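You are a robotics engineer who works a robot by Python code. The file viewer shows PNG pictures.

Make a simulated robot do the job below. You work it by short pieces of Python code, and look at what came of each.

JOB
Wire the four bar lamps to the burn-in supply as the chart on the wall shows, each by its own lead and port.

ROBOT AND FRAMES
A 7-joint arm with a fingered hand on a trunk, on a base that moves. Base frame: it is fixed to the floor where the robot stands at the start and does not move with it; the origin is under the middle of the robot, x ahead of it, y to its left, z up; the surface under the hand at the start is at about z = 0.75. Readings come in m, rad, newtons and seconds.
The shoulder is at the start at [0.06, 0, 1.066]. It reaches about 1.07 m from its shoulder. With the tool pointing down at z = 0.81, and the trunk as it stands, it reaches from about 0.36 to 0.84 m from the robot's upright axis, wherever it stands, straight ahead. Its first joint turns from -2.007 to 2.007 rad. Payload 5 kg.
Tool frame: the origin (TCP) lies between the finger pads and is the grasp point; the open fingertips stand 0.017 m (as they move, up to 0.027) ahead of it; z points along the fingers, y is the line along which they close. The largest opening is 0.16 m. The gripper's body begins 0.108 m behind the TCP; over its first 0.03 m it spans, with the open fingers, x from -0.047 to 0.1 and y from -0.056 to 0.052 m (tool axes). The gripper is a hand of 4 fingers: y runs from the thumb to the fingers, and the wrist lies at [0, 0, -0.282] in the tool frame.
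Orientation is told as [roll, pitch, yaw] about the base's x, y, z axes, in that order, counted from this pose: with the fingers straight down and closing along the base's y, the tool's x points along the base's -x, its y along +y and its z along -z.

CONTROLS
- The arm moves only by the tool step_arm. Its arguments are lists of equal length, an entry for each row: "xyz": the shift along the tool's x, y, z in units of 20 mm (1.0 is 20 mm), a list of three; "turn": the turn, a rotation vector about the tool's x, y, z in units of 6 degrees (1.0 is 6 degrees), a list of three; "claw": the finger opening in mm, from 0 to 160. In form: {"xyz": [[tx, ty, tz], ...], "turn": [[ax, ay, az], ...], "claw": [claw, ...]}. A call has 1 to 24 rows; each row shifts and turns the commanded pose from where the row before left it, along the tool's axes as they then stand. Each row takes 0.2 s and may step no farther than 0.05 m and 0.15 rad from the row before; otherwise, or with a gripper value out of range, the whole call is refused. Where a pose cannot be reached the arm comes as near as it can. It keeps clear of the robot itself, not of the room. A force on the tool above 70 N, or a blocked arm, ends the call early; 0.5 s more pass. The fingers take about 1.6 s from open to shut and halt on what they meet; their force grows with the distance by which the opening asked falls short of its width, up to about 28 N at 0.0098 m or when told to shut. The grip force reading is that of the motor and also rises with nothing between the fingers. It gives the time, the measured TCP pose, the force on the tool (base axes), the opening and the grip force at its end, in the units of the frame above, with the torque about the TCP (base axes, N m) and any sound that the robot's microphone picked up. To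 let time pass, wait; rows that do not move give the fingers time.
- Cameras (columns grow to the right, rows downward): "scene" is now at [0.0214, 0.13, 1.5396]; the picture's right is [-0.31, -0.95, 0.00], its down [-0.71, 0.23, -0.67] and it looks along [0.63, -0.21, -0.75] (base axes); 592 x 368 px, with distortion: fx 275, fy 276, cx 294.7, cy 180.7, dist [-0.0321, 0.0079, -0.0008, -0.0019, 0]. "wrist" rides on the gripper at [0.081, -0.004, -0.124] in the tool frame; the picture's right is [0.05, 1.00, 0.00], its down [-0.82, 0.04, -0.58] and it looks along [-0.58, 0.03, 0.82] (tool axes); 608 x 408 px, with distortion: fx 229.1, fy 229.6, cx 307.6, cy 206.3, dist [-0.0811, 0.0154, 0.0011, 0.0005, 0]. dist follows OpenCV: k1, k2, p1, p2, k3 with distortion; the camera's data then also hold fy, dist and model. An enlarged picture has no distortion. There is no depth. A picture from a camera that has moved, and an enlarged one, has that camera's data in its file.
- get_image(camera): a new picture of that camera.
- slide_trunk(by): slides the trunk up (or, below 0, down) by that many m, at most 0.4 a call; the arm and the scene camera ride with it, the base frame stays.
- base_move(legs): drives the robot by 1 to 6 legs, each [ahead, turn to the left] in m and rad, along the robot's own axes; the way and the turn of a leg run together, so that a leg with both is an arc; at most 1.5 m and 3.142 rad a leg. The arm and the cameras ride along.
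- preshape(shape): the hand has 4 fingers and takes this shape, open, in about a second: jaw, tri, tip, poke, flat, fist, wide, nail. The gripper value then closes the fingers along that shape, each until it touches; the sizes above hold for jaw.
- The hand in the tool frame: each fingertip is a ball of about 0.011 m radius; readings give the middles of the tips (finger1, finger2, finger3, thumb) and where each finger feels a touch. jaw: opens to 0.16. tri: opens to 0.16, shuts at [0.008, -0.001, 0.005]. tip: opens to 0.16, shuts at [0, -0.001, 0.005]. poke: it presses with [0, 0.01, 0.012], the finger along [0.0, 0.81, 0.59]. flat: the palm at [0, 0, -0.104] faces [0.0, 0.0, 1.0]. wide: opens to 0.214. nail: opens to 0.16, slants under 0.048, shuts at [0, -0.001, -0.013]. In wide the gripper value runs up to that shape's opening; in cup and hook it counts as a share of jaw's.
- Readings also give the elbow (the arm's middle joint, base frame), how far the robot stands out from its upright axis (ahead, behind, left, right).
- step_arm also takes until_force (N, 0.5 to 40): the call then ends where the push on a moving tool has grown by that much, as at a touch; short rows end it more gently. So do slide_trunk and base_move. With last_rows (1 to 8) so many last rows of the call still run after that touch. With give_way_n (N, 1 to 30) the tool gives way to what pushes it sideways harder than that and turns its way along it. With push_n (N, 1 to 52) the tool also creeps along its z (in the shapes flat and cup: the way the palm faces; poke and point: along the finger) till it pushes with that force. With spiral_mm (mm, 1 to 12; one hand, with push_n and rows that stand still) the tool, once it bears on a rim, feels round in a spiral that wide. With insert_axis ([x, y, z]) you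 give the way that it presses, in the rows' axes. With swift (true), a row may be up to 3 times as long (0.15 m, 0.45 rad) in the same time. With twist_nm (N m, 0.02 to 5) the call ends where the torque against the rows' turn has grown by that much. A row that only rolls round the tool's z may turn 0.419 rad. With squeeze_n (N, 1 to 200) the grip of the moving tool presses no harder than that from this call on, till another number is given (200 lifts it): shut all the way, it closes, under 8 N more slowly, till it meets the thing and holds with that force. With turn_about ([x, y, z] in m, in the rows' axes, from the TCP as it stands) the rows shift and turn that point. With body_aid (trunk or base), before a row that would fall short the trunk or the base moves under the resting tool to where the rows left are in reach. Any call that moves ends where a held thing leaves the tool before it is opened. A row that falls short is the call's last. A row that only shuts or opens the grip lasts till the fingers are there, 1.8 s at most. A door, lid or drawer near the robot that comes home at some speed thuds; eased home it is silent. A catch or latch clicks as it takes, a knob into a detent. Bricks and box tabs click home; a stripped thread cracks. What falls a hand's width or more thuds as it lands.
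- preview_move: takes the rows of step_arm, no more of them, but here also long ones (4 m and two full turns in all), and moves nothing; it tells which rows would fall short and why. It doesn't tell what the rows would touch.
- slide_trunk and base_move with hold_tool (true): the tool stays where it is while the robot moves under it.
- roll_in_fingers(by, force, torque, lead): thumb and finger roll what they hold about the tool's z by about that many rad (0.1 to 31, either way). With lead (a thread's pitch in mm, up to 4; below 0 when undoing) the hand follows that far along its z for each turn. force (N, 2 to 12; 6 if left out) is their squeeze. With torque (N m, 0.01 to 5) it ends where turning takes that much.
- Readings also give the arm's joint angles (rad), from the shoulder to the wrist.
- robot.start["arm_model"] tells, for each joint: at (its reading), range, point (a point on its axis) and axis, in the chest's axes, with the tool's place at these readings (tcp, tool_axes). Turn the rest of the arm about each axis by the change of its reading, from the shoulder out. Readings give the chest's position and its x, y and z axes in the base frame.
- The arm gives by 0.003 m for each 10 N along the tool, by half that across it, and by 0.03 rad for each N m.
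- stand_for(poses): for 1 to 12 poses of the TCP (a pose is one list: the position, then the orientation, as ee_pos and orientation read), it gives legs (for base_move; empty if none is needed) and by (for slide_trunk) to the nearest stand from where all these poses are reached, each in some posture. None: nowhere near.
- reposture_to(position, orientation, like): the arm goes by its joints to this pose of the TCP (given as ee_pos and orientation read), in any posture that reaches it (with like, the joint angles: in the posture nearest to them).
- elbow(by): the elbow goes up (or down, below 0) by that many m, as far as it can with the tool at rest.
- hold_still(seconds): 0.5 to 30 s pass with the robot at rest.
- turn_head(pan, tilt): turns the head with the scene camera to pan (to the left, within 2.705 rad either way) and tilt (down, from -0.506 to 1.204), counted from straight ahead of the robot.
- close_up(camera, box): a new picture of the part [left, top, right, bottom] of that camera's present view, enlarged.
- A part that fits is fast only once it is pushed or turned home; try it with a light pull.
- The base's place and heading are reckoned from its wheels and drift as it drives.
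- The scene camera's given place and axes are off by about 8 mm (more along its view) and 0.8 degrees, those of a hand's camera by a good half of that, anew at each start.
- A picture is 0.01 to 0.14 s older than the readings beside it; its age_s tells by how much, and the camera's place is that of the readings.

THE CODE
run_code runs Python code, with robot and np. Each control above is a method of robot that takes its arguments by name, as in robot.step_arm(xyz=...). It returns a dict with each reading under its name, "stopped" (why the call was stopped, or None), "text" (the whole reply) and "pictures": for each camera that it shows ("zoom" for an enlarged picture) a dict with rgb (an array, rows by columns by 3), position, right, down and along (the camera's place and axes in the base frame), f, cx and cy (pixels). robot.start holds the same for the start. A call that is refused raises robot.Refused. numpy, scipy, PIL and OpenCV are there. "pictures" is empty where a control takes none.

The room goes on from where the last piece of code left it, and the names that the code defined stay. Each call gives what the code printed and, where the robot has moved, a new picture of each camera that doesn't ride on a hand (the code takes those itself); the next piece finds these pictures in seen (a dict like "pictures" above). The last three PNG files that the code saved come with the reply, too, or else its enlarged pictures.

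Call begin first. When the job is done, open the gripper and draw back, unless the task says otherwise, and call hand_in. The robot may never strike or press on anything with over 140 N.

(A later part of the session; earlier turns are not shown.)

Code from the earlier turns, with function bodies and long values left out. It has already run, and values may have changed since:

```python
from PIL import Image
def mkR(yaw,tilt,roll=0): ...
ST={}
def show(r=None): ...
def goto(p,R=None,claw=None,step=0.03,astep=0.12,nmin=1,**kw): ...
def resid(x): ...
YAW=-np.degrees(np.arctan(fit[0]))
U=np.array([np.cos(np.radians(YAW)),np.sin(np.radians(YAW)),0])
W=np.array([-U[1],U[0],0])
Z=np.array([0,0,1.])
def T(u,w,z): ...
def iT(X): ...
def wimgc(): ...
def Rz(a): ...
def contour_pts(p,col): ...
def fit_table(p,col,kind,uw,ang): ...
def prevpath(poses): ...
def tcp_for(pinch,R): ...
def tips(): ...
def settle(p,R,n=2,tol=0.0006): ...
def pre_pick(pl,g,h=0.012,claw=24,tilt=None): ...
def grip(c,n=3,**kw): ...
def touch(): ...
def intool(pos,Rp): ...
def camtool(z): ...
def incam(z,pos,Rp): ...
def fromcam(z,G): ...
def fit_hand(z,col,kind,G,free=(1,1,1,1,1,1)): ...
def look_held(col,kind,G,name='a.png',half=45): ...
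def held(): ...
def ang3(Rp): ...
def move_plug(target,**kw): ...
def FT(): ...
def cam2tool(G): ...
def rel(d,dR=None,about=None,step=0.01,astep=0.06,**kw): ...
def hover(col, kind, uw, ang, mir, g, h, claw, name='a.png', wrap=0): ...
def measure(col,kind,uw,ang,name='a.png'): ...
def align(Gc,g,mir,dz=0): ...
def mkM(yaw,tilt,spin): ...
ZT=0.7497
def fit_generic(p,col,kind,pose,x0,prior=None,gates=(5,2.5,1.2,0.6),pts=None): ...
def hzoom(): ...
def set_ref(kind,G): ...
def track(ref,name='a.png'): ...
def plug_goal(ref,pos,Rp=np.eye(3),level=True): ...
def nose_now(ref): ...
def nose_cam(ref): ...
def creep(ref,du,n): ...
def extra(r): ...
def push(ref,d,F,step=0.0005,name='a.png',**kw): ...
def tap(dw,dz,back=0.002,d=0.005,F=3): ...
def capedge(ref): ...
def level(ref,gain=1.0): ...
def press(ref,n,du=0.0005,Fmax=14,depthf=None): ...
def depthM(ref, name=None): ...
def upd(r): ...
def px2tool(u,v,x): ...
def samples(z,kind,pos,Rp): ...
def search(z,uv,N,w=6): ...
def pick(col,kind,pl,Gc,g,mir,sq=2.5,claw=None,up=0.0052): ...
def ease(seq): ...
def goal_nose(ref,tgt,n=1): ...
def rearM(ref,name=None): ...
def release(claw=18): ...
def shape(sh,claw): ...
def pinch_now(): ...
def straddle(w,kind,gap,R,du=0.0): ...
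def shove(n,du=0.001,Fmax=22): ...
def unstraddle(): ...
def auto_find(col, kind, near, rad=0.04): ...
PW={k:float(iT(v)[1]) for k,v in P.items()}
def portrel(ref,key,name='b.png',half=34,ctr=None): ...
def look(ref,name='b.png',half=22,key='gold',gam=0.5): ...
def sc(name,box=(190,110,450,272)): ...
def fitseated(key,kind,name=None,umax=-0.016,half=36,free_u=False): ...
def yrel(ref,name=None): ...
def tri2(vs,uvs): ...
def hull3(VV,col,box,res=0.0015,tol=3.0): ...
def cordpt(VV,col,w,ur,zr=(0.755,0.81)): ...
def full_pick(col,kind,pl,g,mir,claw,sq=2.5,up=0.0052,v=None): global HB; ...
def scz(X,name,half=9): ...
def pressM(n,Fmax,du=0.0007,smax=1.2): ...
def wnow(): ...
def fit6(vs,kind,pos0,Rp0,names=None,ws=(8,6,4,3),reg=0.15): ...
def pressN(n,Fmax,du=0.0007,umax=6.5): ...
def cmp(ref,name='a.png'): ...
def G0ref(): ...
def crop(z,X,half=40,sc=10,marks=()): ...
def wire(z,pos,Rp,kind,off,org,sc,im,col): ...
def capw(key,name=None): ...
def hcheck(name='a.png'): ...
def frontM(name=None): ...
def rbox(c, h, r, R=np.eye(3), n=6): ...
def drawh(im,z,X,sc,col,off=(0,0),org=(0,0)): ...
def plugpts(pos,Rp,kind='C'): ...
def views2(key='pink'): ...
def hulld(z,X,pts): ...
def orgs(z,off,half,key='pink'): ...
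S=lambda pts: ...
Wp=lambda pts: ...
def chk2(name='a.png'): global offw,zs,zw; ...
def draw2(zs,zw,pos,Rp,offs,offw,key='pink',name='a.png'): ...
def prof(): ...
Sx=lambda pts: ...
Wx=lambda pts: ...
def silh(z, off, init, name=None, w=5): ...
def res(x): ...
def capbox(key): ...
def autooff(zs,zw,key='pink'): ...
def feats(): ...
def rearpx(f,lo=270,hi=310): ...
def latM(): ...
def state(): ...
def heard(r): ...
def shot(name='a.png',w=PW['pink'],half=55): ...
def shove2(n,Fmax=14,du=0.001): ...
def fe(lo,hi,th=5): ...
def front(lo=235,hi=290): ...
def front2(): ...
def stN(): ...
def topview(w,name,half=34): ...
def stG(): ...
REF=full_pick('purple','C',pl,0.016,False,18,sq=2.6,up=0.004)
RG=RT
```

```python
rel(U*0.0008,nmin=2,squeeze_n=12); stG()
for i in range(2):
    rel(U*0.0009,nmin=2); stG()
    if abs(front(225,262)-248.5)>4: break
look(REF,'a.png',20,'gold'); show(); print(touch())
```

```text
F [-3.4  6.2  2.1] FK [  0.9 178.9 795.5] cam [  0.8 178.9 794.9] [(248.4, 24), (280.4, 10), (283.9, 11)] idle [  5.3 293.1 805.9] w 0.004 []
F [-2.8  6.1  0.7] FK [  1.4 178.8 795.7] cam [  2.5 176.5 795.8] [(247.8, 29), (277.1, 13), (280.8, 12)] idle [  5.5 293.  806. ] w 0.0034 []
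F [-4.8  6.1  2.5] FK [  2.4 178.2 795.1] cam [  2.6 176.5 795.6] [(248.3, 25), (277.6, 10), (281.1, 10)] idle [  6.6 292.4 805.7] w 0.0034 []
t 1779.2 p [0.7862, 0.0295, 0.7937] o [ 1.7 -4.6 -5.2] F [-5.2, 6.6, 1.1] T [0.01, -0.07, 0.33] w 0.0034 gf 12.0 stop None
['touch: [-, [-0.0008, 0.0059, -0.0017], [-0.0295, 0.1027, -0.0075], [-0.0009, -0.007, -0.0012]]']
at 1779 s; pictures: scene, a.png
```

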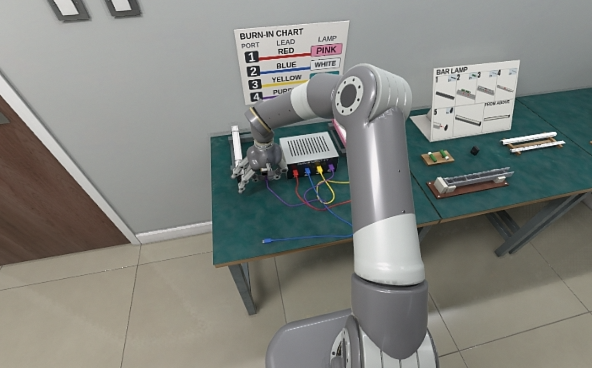

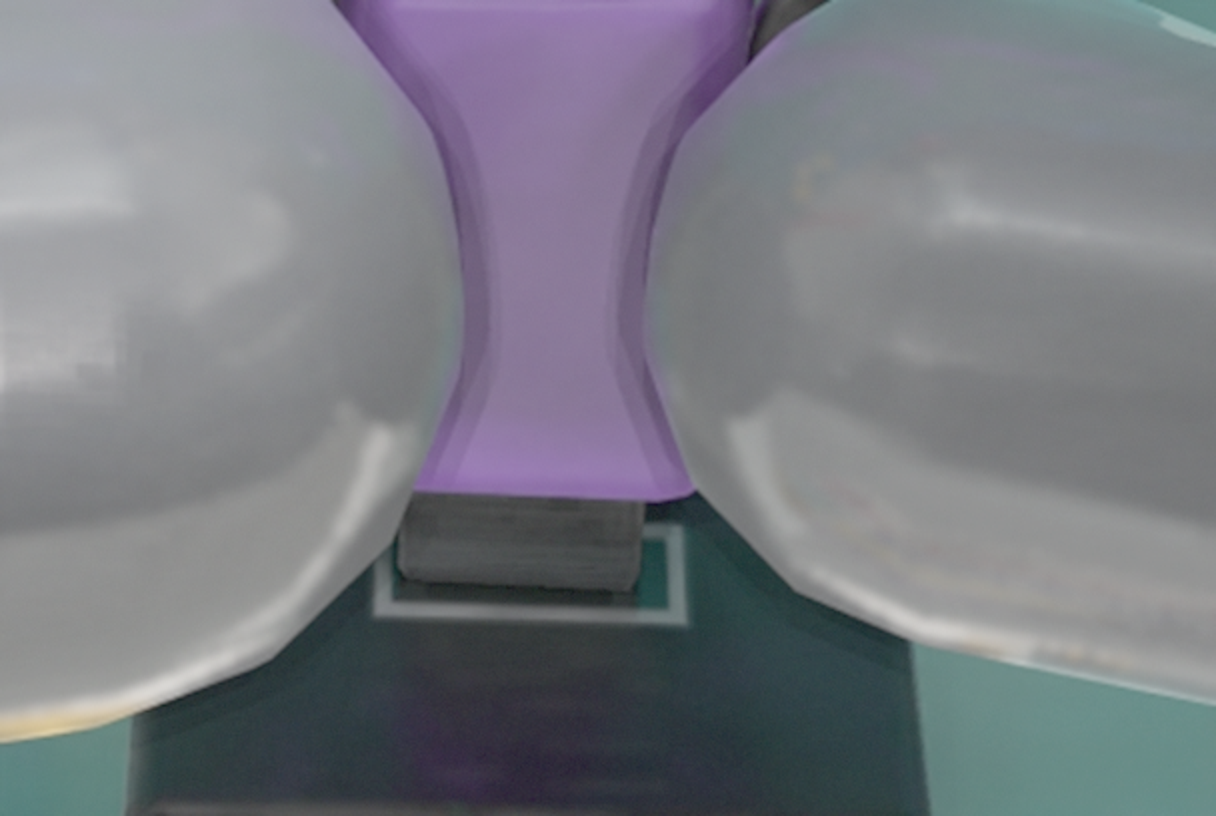

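```python
for sq,dw in ((15,0.0005),(15,0.0002),(18,0.0001)):
    rel(U*0.0009+W*dw,nmin=2,squeeze_n=sq); stG()
    if abs(front(225,262)-248.3)>4: break
look(REF,'a.png',20,'gold'); show(); print(touch())
```

```text
F [-5.6  4.8  1. ] FK [  2.5 178.3 795.2] cam [  2.7 176.5 795.6] [(248.2, 26), (276.4, 10), (280.0, 11)] idle [  6.7 292.5 805.7] w 0.0034 []
F [-8.   4.1  3.5] FK [  3.3 178.5 794.1] cam [  2.8 179.9 795.4] [(248.9, 30), (275.1, 13), (279.0, 14)] idle [  7.8 292.7 804.7] w 0.0037 []
F [-7.6  4.7  1.9] FK [  3.4 178.6 794.2] cam [  2.8 179.8 795.6] [(248.5, 25), (274.1, 12), (277.7, 12)] idle [  7.6 292.8 804.9] w 0.0032 []
t 1782.4 p [0.7872, 0.0298, 0.7929] o [ 1.8 -4.4 -5.2] F [-7.6, 5.1, 1.6] T [0.07, -0.1, 0.34] w 0.0032 gf 18.0 stop None
['touch: [-, [-0.0014, 0.0061, -0.0028], [-0.0302, 0.103, -0.0088], [-0.0009, -0.007, -0.0012]]']
at 1782 s; pictures: scene, a.png
```

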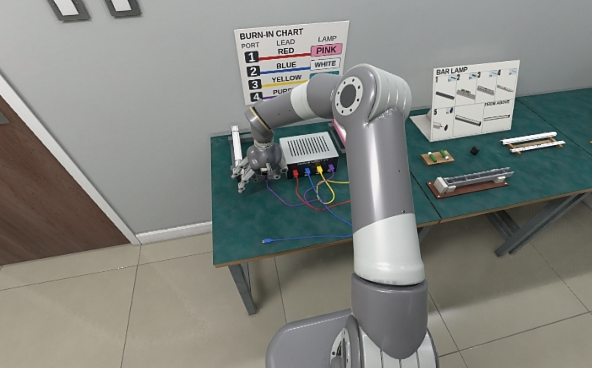

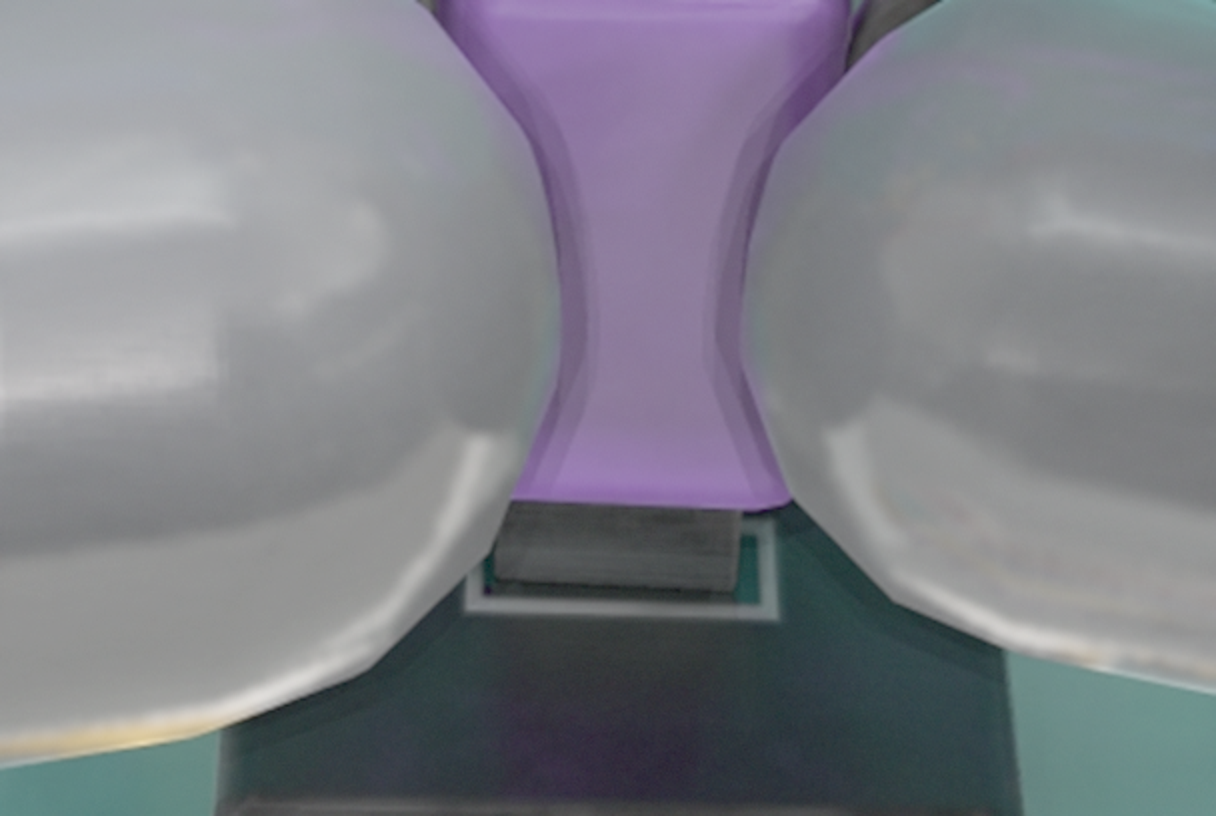

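```python
for sq,dw in ((21,0.0001),(21,0.0),(21,0.0)):
    r=rel(U*0.0009+W*dw,nmin=2,squeeze_n=sq); print(heard(r)); stG()
    if abs(front(225,262)-248.3)>4: break
look(REF,'a.png',20,'gold'); show(); print(touch())
```

```text
[]
F [-9.3  3.4  2.5] FK [  4.4 179.  795.2] cam [  3.5 179.1 795.1] [(247.8, 24), (268.4, 11), (272.0, 12)] idle [  8.9 293.1 805.9] w 0.0025 []
[]
F [-10.3   4.4   2.5] FK [  4.7 178.9 795.2] cam [  3.7 179.  795.1] [(247.8, 26), (267.3, 14), (271.1, 14)] idle [  9.1 293.  805.9] w 0.0025 []
[]
F [-6.5  5.   1.9] FK [  6.  180.4 796.3] cam [  6.1 180.4 796.4] [(231.7, 18), (249.8, 11), (253.4, 11)] idle [ 10.3 294.6 807.3] w 0.0022 []
t 1786.1 p [0.79, 0.0314, 0.7949] o [ 1.9 -4.4 -5.2] F [-6.3, 5.6, 0.9] T [0.13, -0.08, 0.35] w 0.0022 gf 21.4 stop None
['touch: [-, [-0.0017, 0.0061, -0.002], [-0.0295, 0.1033, -0.0074], [-0.0013, -0.0073, -0.0007]]']
at 1786 s; pictures: scene, a.png
```

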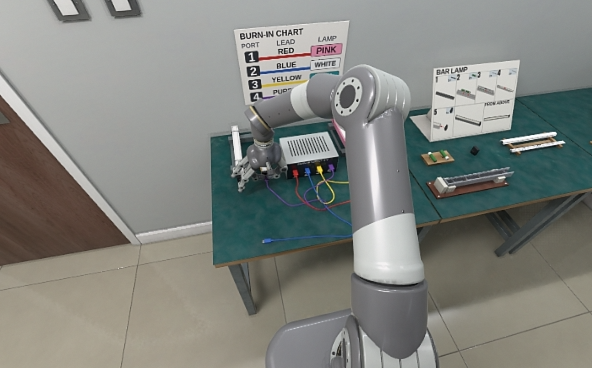

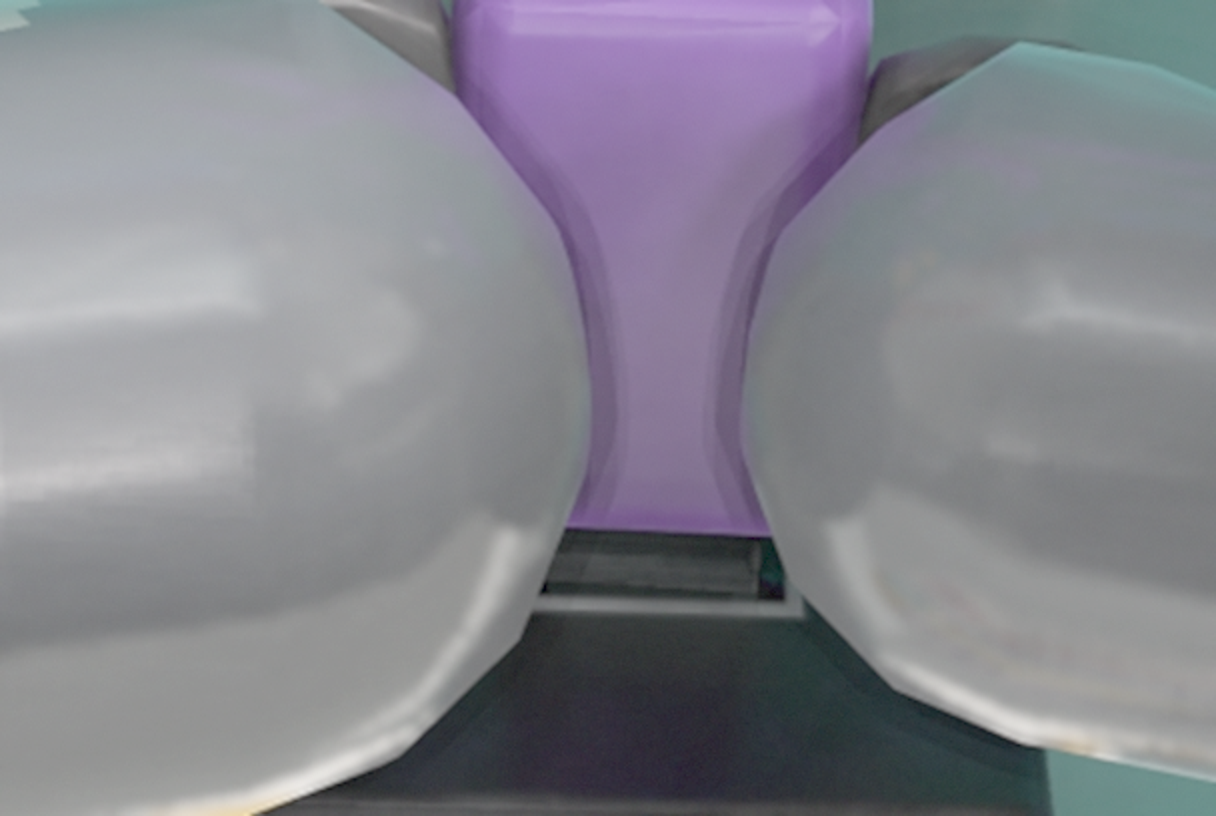

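```python
for sq,dw in ((25,-0.0002),(25,0.0)):
    r=rel(U*0.0009+W*dw-Z*0.0003,nmin=2,squeeze_n=sq); print(heard(r)); stG(); print(fe(200,260,7))
    if abs(front(205,245)-231.7)>4: break
look(REF,'a.png',20,'gold'); show(); print(touch())
```

```text
[]
F [-8.5  4.3  2.9] FK [  6.  180.4 796.1] cam [  6.1 180.4 796.3] [(232.1, 20), (250.3, 12), (254.0, 12)] idle [ 10.5 294.5 807.1] w 0.0022 []
[(232.1, 20), (250.3, 12), (254.0, 12)]
[]
F [-11.3   3.1   3.6] FK [  6.1 180.5 796.1] cam [  6.2 180.4 796.3] [(232.0, 21), (249.6, 13), (253.3, 13)] idle [ 10.4 294.7 807.2] w 0.0022 []
[(232.0, 19), (249.7, 12), (253.2, 12)]
t 1788.1 p [0.7901, 0.0315, 0.7947] o [ 2.  -4.5 -5.3] F [-10.9, 4.0, 3.5] T [0.11, -0.14, 0.35] w 0.0022 gf 24.7 stop None
['touch: [-, [-0.0002, 0.0064, -0.0023], [-0.0302, 0.1021, -0.0066], [-0.0024, -0.0072, -0.0015]]']
at 1788 s; pictures: scene, a.png
```

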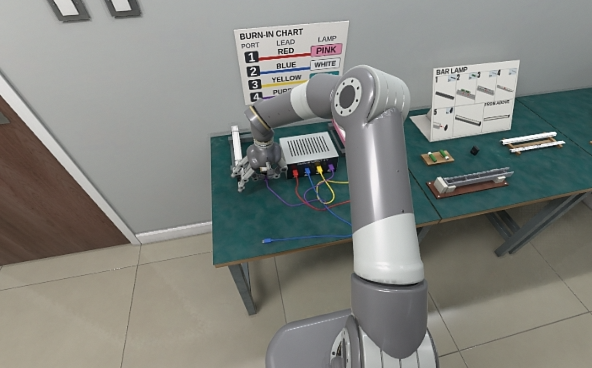

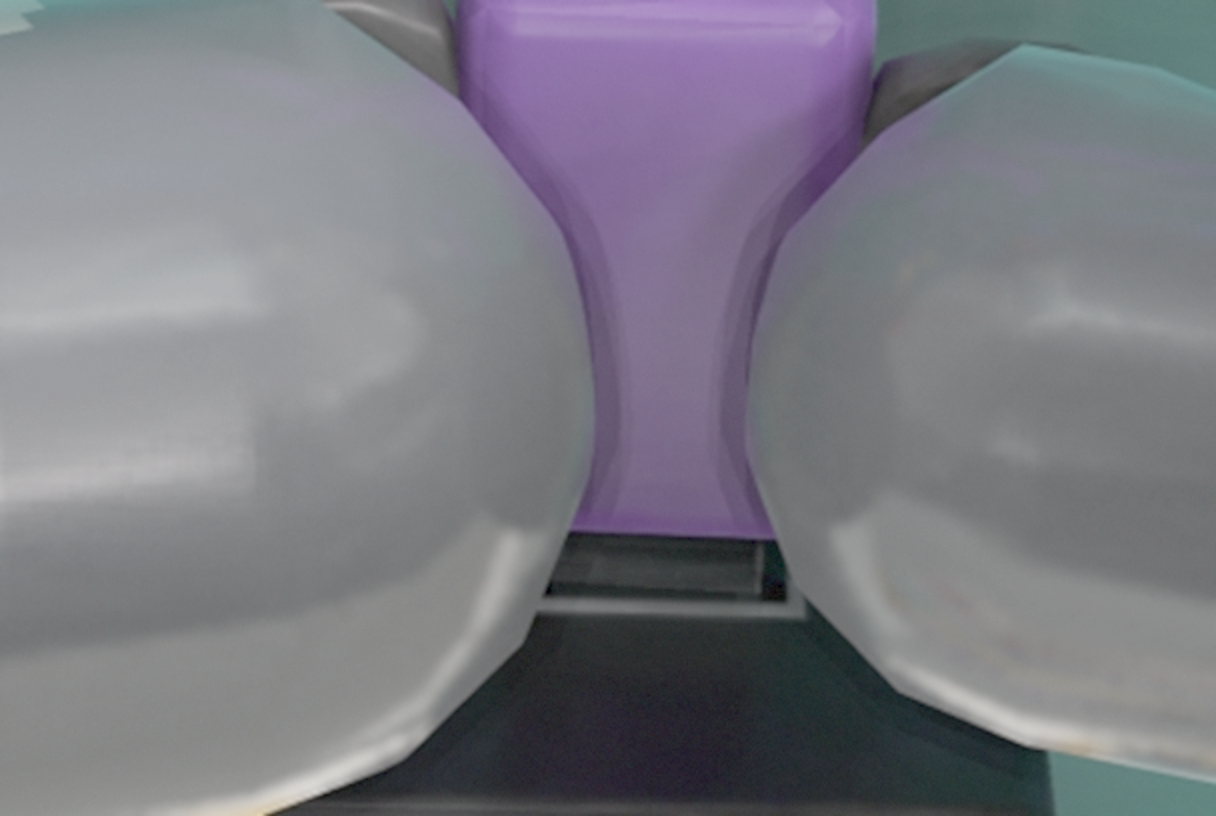

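```python
r=rel(U*0.0009,nmin=2); print(heard(r)); stG(); print(fe(190,260,7))
look(REF,'a.png',20,'gold'); show(); print(touch())
```

```text
[]
F [-12.1   3.2   3.3] FK [  6.9 179.2 794.9] cam [  6.6 178.6 796. ] [(231.9, 19), (247.1, 14), (250.8, 14)] idle [ 11.6 293.3 805.8] w 0.0022 []
[(231.9, 18), (247.1, 13), (250.8, 13)]
t 1789.2 p [0.7908, 0.0301, 0.7936] o [ 1.9 -4.3 -5.4] F [-11.2, 4.1, 2.5] T [0.15, -0.11, 0.28] w 0.0022 gf 25.2 stop None
['touch: [-, [-0.0001, 0.0061, -0.0018], [-0.0295, 0.1027, -0.0078], [-0.0019, -0.0064, -0.0006]]']
at 1789 s; pictures: scene, a.png
```

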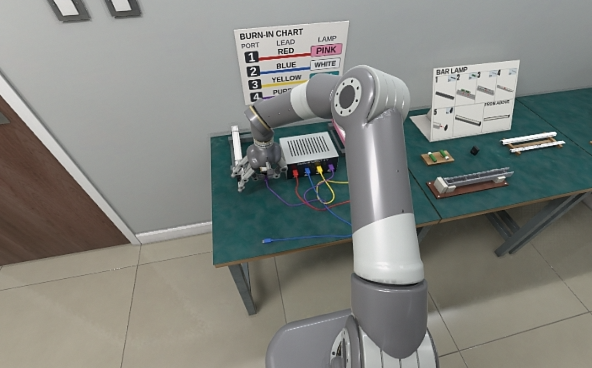

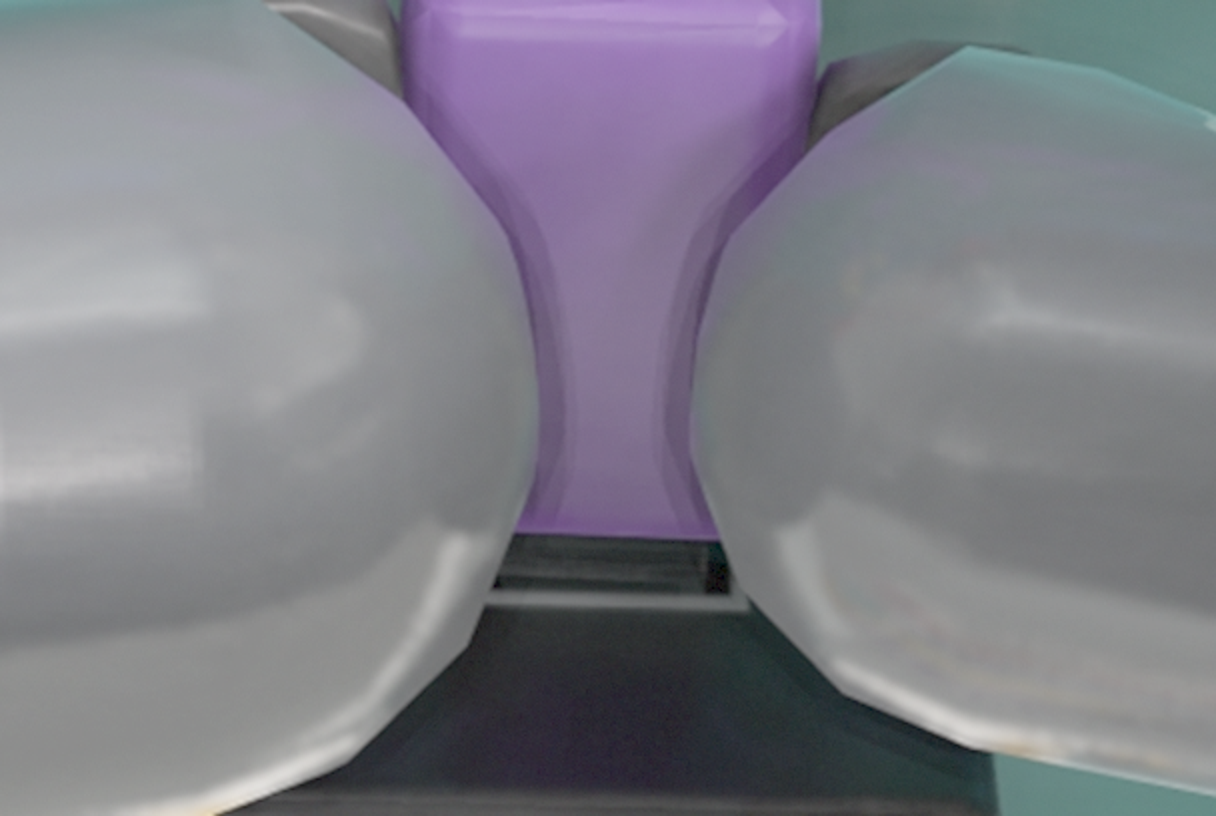

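```python
for i in range(3):
    r=rel(U*0.0009,nmin=2); h=heard(r); print(h); stG(); print(fe(190,260,7))
    if h or abs(front(200,240)-231.9)>4 or FT()[0]<-17: break
look(REF,'a.png',20,'gold'); show(); print(touch())
```

```text
[]
F [-13.4   4.3   4. ] FK [  6.9 179.1 794.8] cam [  6.6 178.6 796.1] [(231.8, 17), (246.7, 13), (250.3, 13)] idle [ 11.6 293.2 805.6] w 0.0022 []
[(231.9, 18), (246.7, 13), (250.3, 13)]
  >> heard: snap
['heard: snap']
F [-9.   2.7  3.4] FK [ 10.  178.6 796.4] cam [  9.9 178.9 795.3] [(230.9, 7), (287.2, 8)] idle [ 16.5 292.  807. ] w 0.0022 []
[(231.1, 9)]
t 1791.4 p [0.7938, 0.0294, 0.795] o [ 1.9 -4.4 -5.7] F [-8.9, 3.5, 3.0] T [0.16, -0.09, 0.07] w 0.0022 gf 24.5 stop None
['touch: [-, [-0.0006, 0.0057, -0.003], [-0.0269, 0.103, -0.0077], [-0.0013, -0.0065, -0.0009]]']
at 1791 s; pictures: scene, a.png
```

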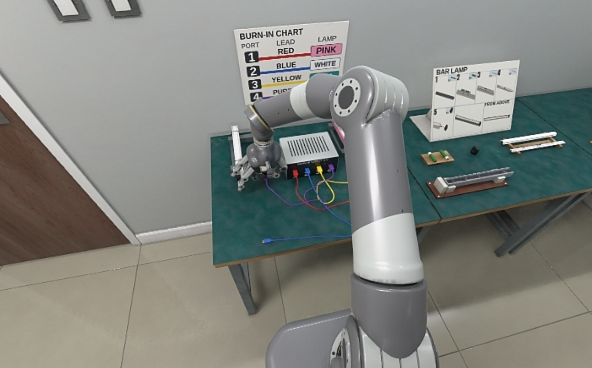

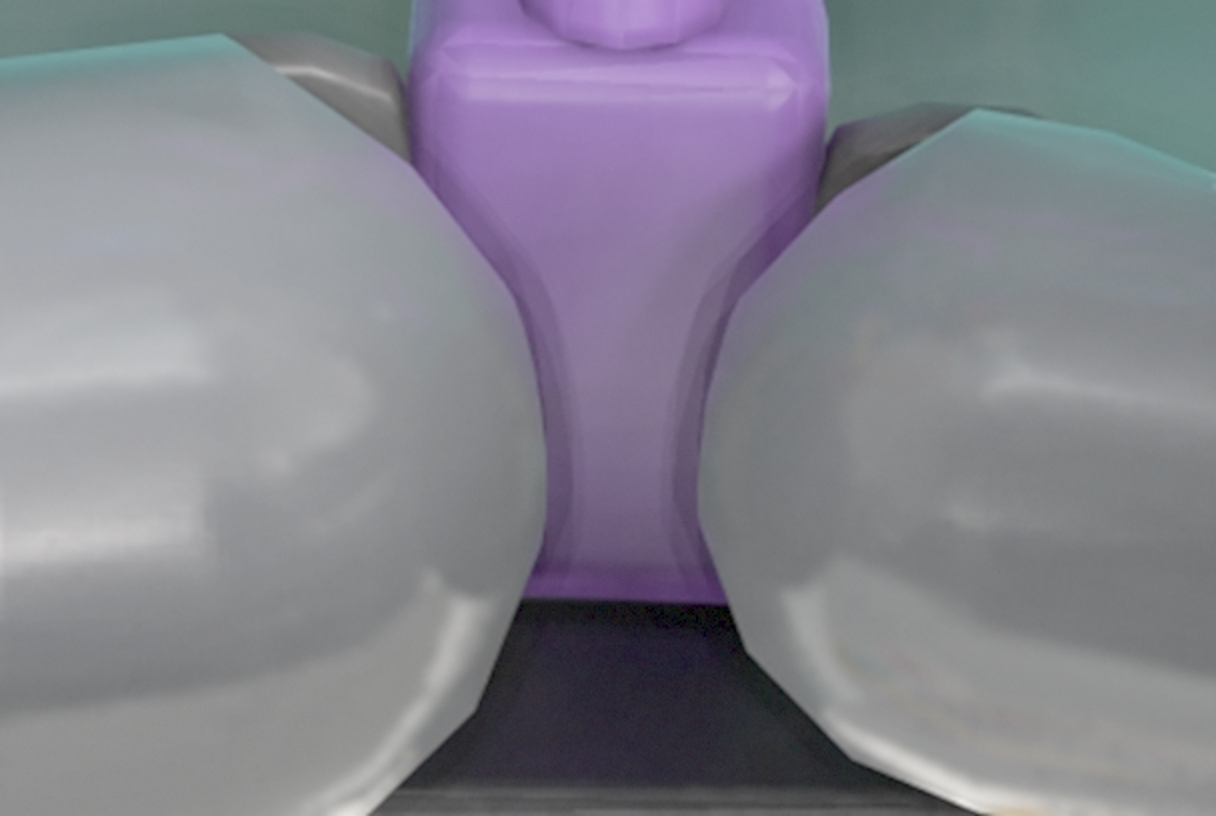

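```python
def stH():
    upd(robot.hold_still(seconds=0.5)); print('F',FT(),'FK',(nose_now(RG)*1000).round(1),front(200,245),fe(270,300,5),'w',ST['r']['grip_width'],heard(ST['r']))
r=rel(U*0.0008,nmin=2); stH()
for sq,du,dw,dz in ((19,-0.0008,0,0.0002),(14,-0.0008,0,0.0002),(9,-0.0008,0.0002,0.0),(6,-0.0006,0.0006,0),(4,-0.0003,0.0009,0),(3,0,0.0006,0),(2,0,0.0006,0)):
    r=rel(U*du+W*dw+Z*dz,nmin=3,squeeze_n=sq); print(sq,heard(r),end=' '); stH()
look(REF,'a.png',24,'gold'); show(); print(touch())
```

```text
F [-7.8  4.3  1.4] FK [ 10.  178.7 796.4] 230.6 [(286.0, 10)] w 0.0022 []
19 [] F [-8.2  5.   1.5] FK [ 10.1 178.6 796.5] 230.4 [(285.6, 8)] w 0.0018 []
14 [] F [-6.7  3.6  0.7] FK [ 10.1 178.7 796.6] 230.0 [(285.3, 7)] w 0.0023 []
9 [] F [-1.2  4.4  0.3] FK [ 10.1 178.8 796.7] 229.5 [(278.8, 5), (284.2, 9)] w 0.0026 []
6 [] F [-1.2  4.5  2.2] FK [ 10.1 178.7 796.6] 230.3 [(285.0, 10)] w 0.0036 []
4 [] F [0.6 3.2 2.7] FK [ 10.1 178.7 796.5] 230.8 [(285.8, 9)] w 0.0039 []
3 [] F [0.2 2.3 2.4] FK [ 10.1 178.4 796.4] 231.2 [(281.6, 5), (286.5, 7)] w 0.0045 []
2 [] F [-0.4 -0.   2.1] FK [ 10.1 178.8 795.5] 233.9 [(290.7, 6)] w 0.005 []
t 1801.9 p [0.7939, 0.0296, 0.7942] o [ 1.6 -4.4 -5.9] F [-0.2, -0.4, 1.5] T [0.02, -0.02, 0.01] w 0.005 gf 1.8 stop None
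['touch: [-, [-0.0028, 0.0055, -0.0018], -, [-0.0049, -0.0079, -0.0021]]']
at 1802 s; pictures: scene, a.png
```

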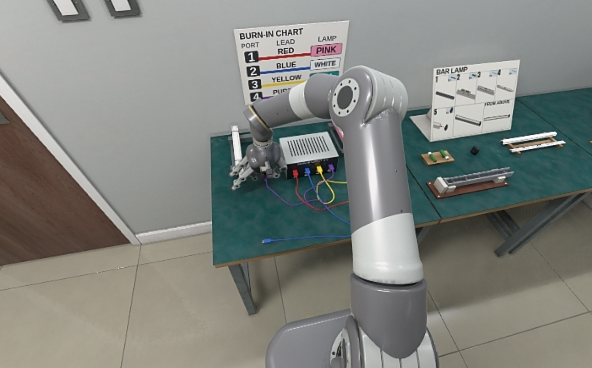

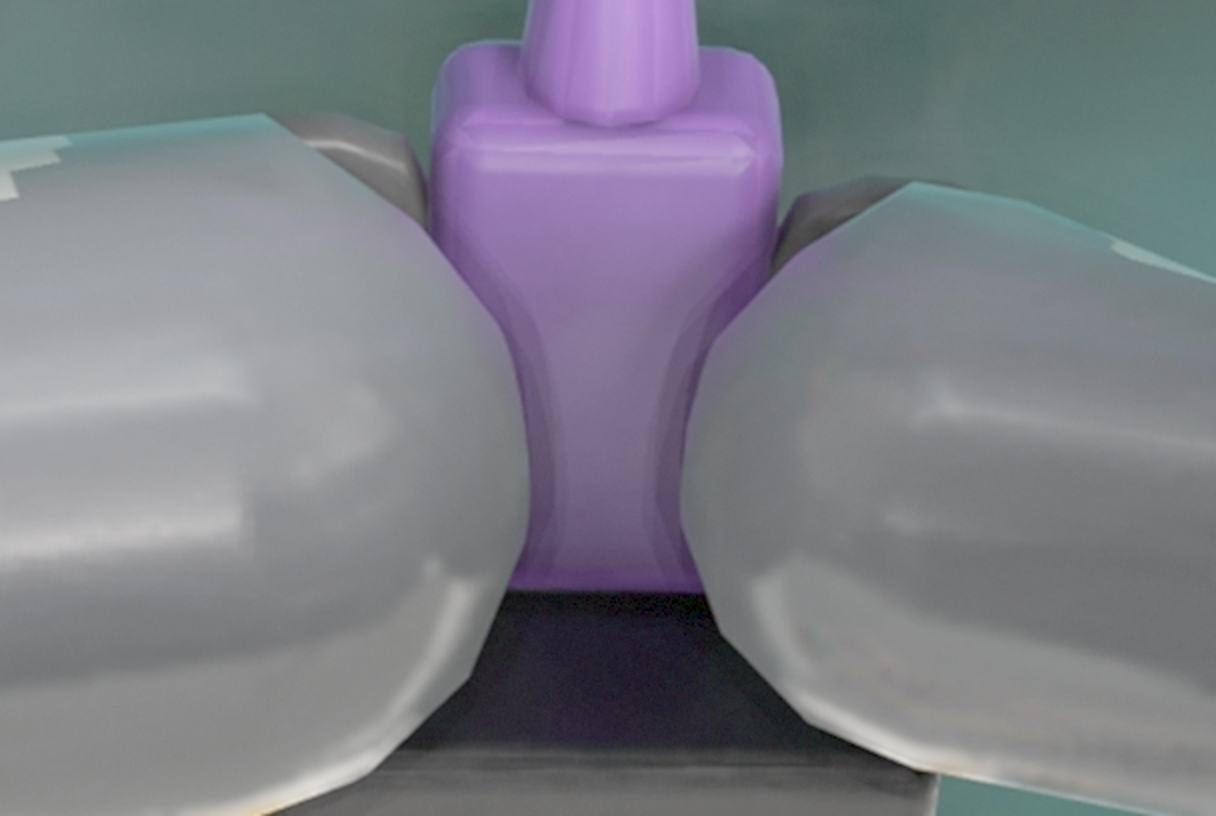

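```python
rel(Z*0.0005); r=grip(19,6); print(heard(r),FT(),touch())
r=rel(-U*0.002+Z*0.004,step=0.002,until_force=3); print(FT(),touch())
r=rel(Z*0.03,step=0.005,until_force=3); print(FT(),heard(r))
rel(Z*0.065,step=0.015); grip(60,3)
goto(T(0.062,PW['gold'],0.90),mkR(YAW,0),step=0.02)
z=topview(PW['gold'],'a.png',30)
```

```text
[] [-0.  -0.1  0. ] []
[-1.1  0.2 -0.5] []
[0.  0.8 0.4] []
at 1814 s; pictures: scene, a.png
```

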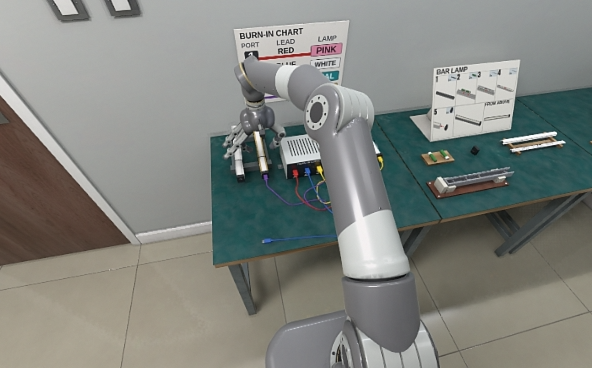

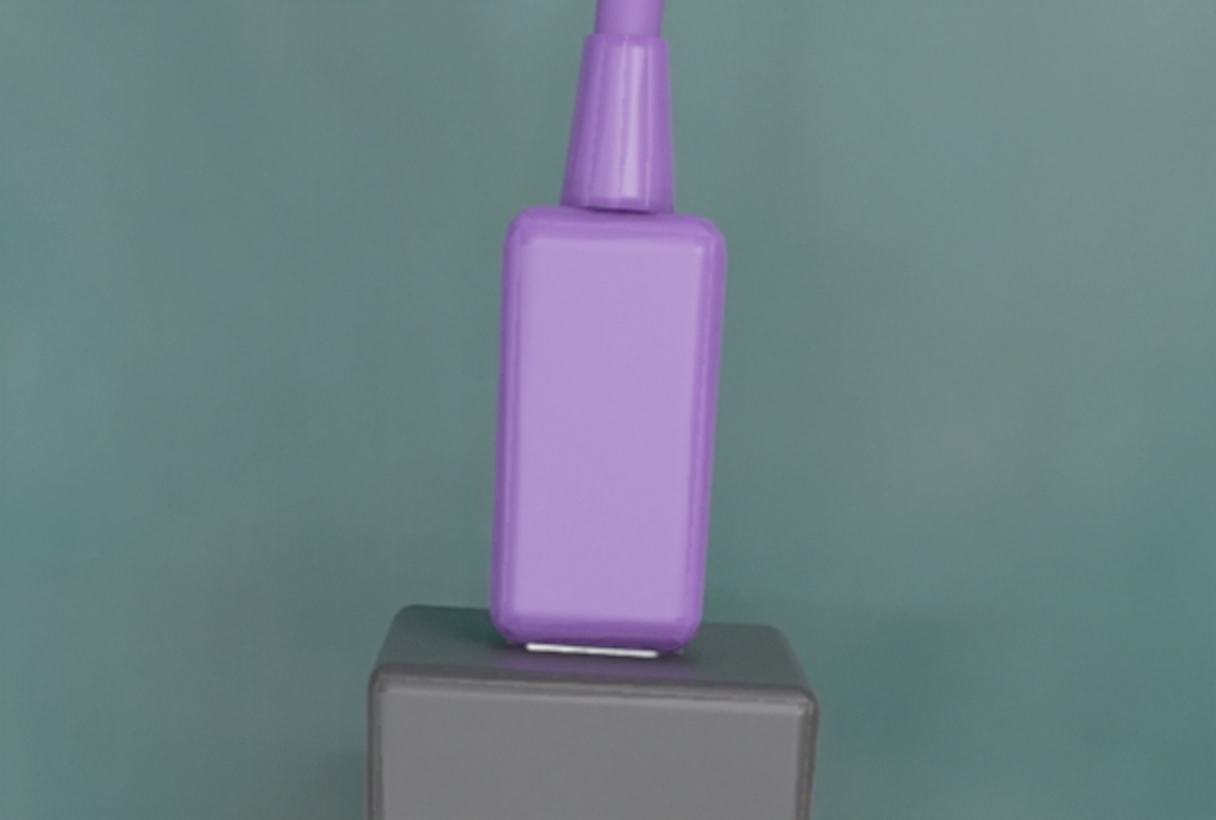

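```python
goto(T(0.03,PW['gold'],0.92),mkR(YAW,0),step=0.02)
goto(T(-0.16,0.16,0.92),mkR(YAW,0),step=0.03); show()
b=wimgc(); Image.fromarray((255*(b['rgb']/255.)**0.7).astype(np.uint8)).resize((1216,816),Image.BICUBIC).save('a.png')
scz(T(-0.13,0.08,ZT),'b.png',75)
```

```text
t 1816.4 p [0.6463, 0.025, 0.9221] o [ 0.3 -0.2 -5.8] F [0.8, 0.0, 0.1] T [0.03, -0.01, 0.04] w 0.0594 gf 0.1 stop None
at 1816 s; pictures: scene, a.png, b.png
```

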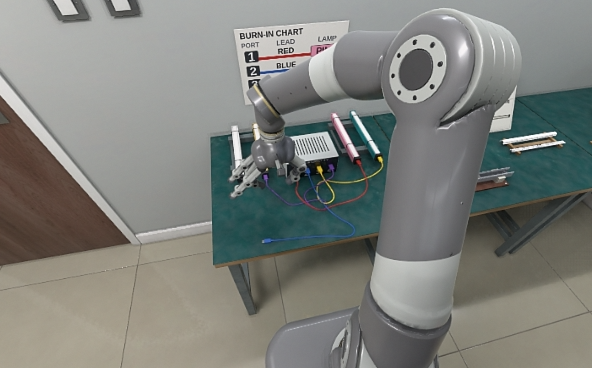

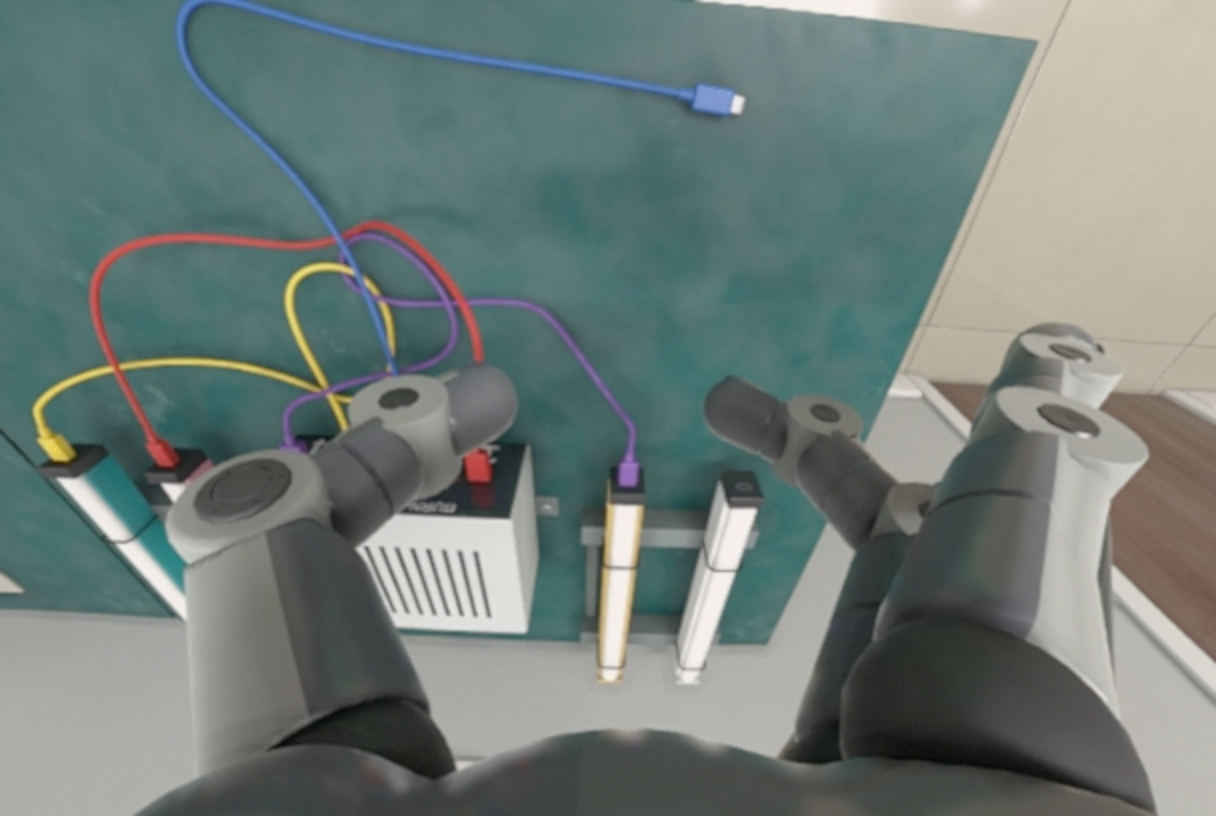

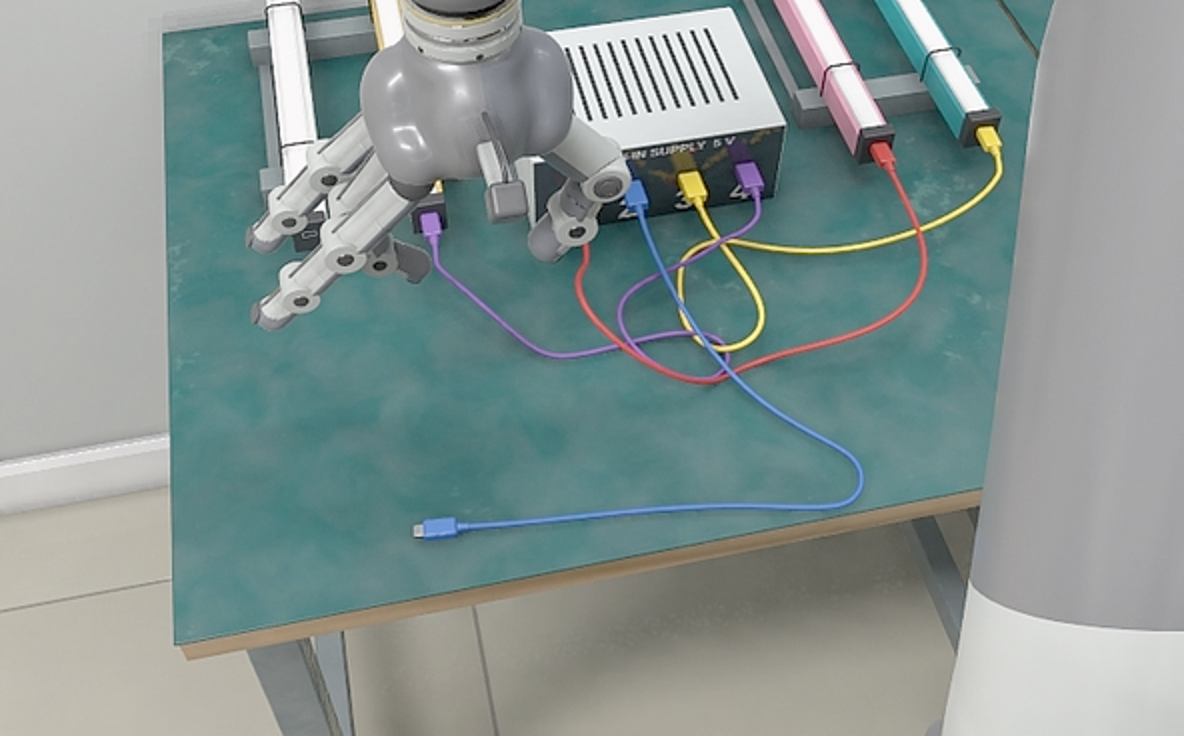

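```python
uw=np.array([-0.244,0.221]); ang=85
c=T(uw[0]-0.016*np.cos(np.radians(ang)),uw[1]-0.016*np.sin(np.radians(ang)),0.88)
print(prevpath([(c,mkR(YAW+ang,0)),(c-Z*0.13,mkR(YAW+ang,0)),(T(-0.1,0.27,0.80),mkR(YAW,0)),(T(-0.015,0.27,0.794),mkR(YAW,0))]))
```

```text
[3, 4, 7, 8]every row is in reach
fingertips at the last pose, as now bent (base frame): [[0.784, 0.247, 0.808], [0.804, 0.159, 0.796], [0.843, 0.24, 0.808], [0.795, 0.076, 0.798]]
at 1816 s; pictures: scene
```

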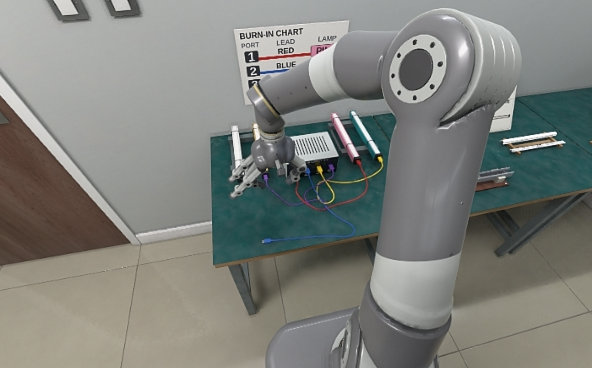

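```python
goto(c,mkR(YAW+ang,0),step=0.02,astep=0.1); show()
pl,Gc=hover('blue','C',uw,ang,False,0.016,0.04,18,'b.png'); print(iT(pl[0]),pl[2]); print(ST['r']['text'])
```

```text
t 1819.7 p [0.5651, 0.0806, 0.879] o [ 0.4  0.1 79. ] F [0.7, 0.5, -0.2] T [-0.01, 0.0, -0.03] w 0.0594 gf 0.1 stop None
blue C front at [-0.2451  0.2214  0.7532] ang 84.3 n 405 rms 0.19
[-0.24506342  0.22139082  0.7532    ] 84.25008900046836
time: 1821.8
ee_pos: [0.5644, 0.078, 0.7966]
orientation: [0.001, 0.002, 1.376]
contact_force: [0.3, 0.4, 0.6]
mean force: [-0.04, 0.08, 0.09]
ft_torque: [0.01, 0.0, -0.01]
grip_width: 0.0179
gripper_force: 0.1
shape: nail
fingertips: [[0.0305, 0.126, -0.0144], [0.0005, 0.019, -0.0116], [-0.0305, 0.1238, -0.0143], [-0.0007, -0.0221, -0.0142]]
joint angles: [0.445, 0.62, 0.894, 2.196, -1.004, 0.805, -2.251]
elbow: [0.3734, -0.1147, 1.3643]
trunk travel left (down, up): [-0.672, 0.318]
robot x, y, heading: [0.0867, -0.01, -0.105]
stands out: [0.552, 0.302, 0.345, 0.345]
chest position: [0.0888, -0.0093, 1.0625]
chest axes: [[0.9945, -0.1044, -0.0001], [0.1044, 0.9945, -0.0001], [0.0001, 0.0001, 1.0]]
head pan, tilt: [-0.202, 0.85]
at 1822 s; pictures: scene, b.png
```

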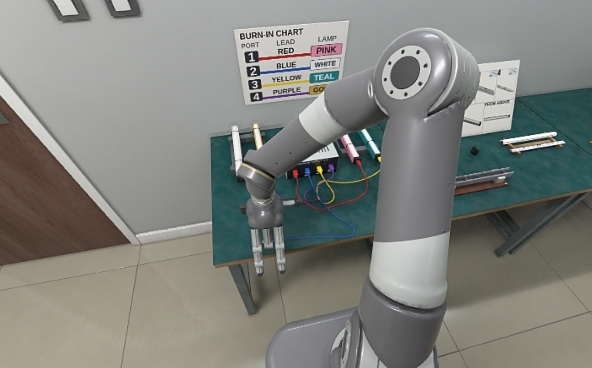

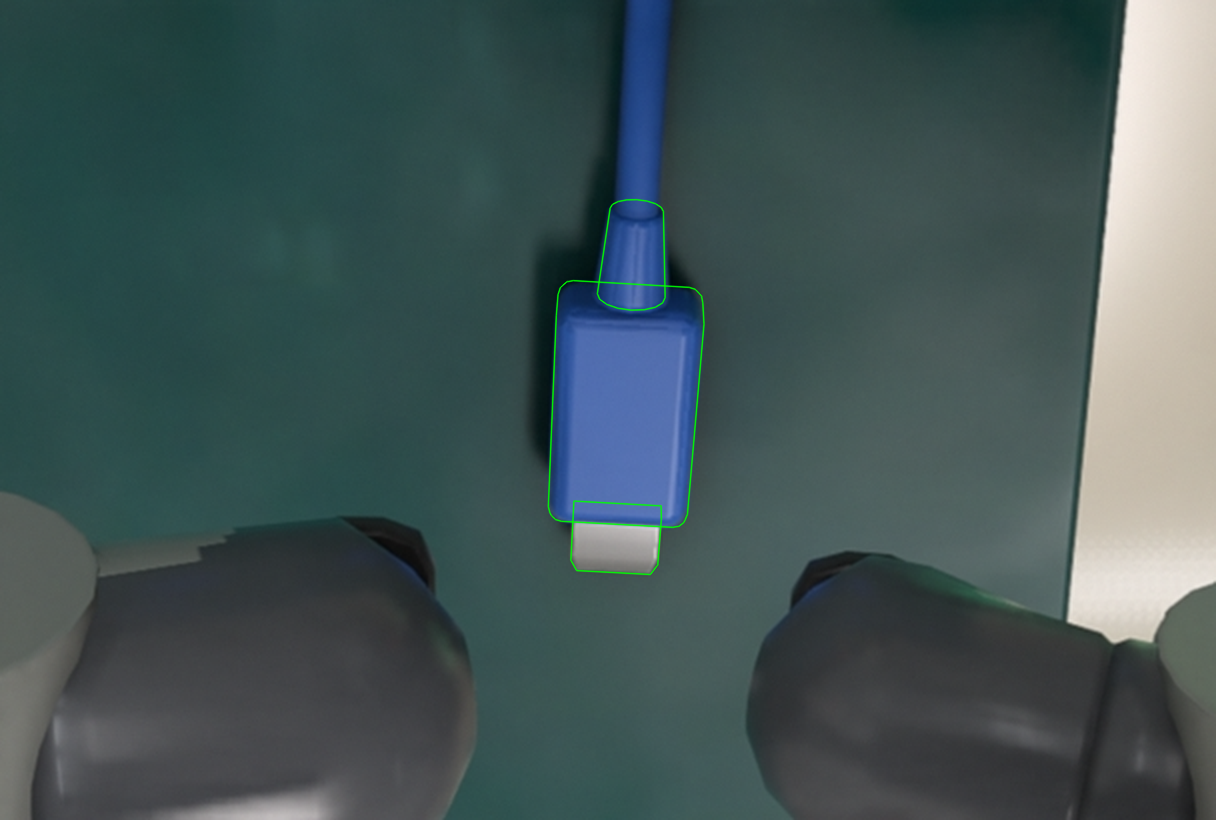

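```python
REF=full_pick('blue','C',pl,0.0165,False,18,sq=2.6,up=0.004); RG=G0ref()
print(fe(225,300))
```

```text
blue C front at [-0.2443  0.2204  0.7532] ang 84.1 n 453 rms 0.18
align mm [-0.5 -2.1 14.5] dyaw -0.2
blue C front at [-0.2451  0.2228  0.7532] ang 83.8 n 452 rms 0.15
align mm [-0.8 -1.8  8.2] dyaw -0.6
STOP stopped in row 15: the force on the tool changed by as much as was asked; the commanded pose now lies on the row's line, as far along as the tool got
t 1829.0 p [0.5635, 0.0795, 0.7478] o [ 0.1 -0.3 77.6] F [0.5, -0.8, 0.9] T [-0.02, 0.02, 0.02] w 0.0187 gf 0.0 stop stopped in row 15: the force on the tool changed by as much as was asked; the commanded pose now lies on the row's line, as far along as the tool got
['touch: [-, -, -, [0.0002, -0.0215, -0.0011]]']
t 1832.0 p [0.5633, 0.0801, 0.7527] o [ 0.  -0.3 77.6] F [1.3, 0.4, 2.1] T [-0.03, -0.03, 0.02] w 0.0059 gf 2.2 stop None
[[0.0311, 0.1132, -0.0065], [-0.0007, 0.0119, -0.012], [-0.0302, 0.1134, -0.0061], [-0.0001, -0.0165, -0.0138]] ['touch: [-, [0.0001, 0.0051, -0.0025], -, [0.0, -0.0082, -0.0029]]']
blue C front at [-0.2433  0.222   0.7532] ang 80.6 n 322 rms 0.27
in tool [-16.9  -3.   -0.1]
[(256.1, 6), (260.2, 33), (288.7, 17)]
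at 1832 s; pictures: scene, a.png
```

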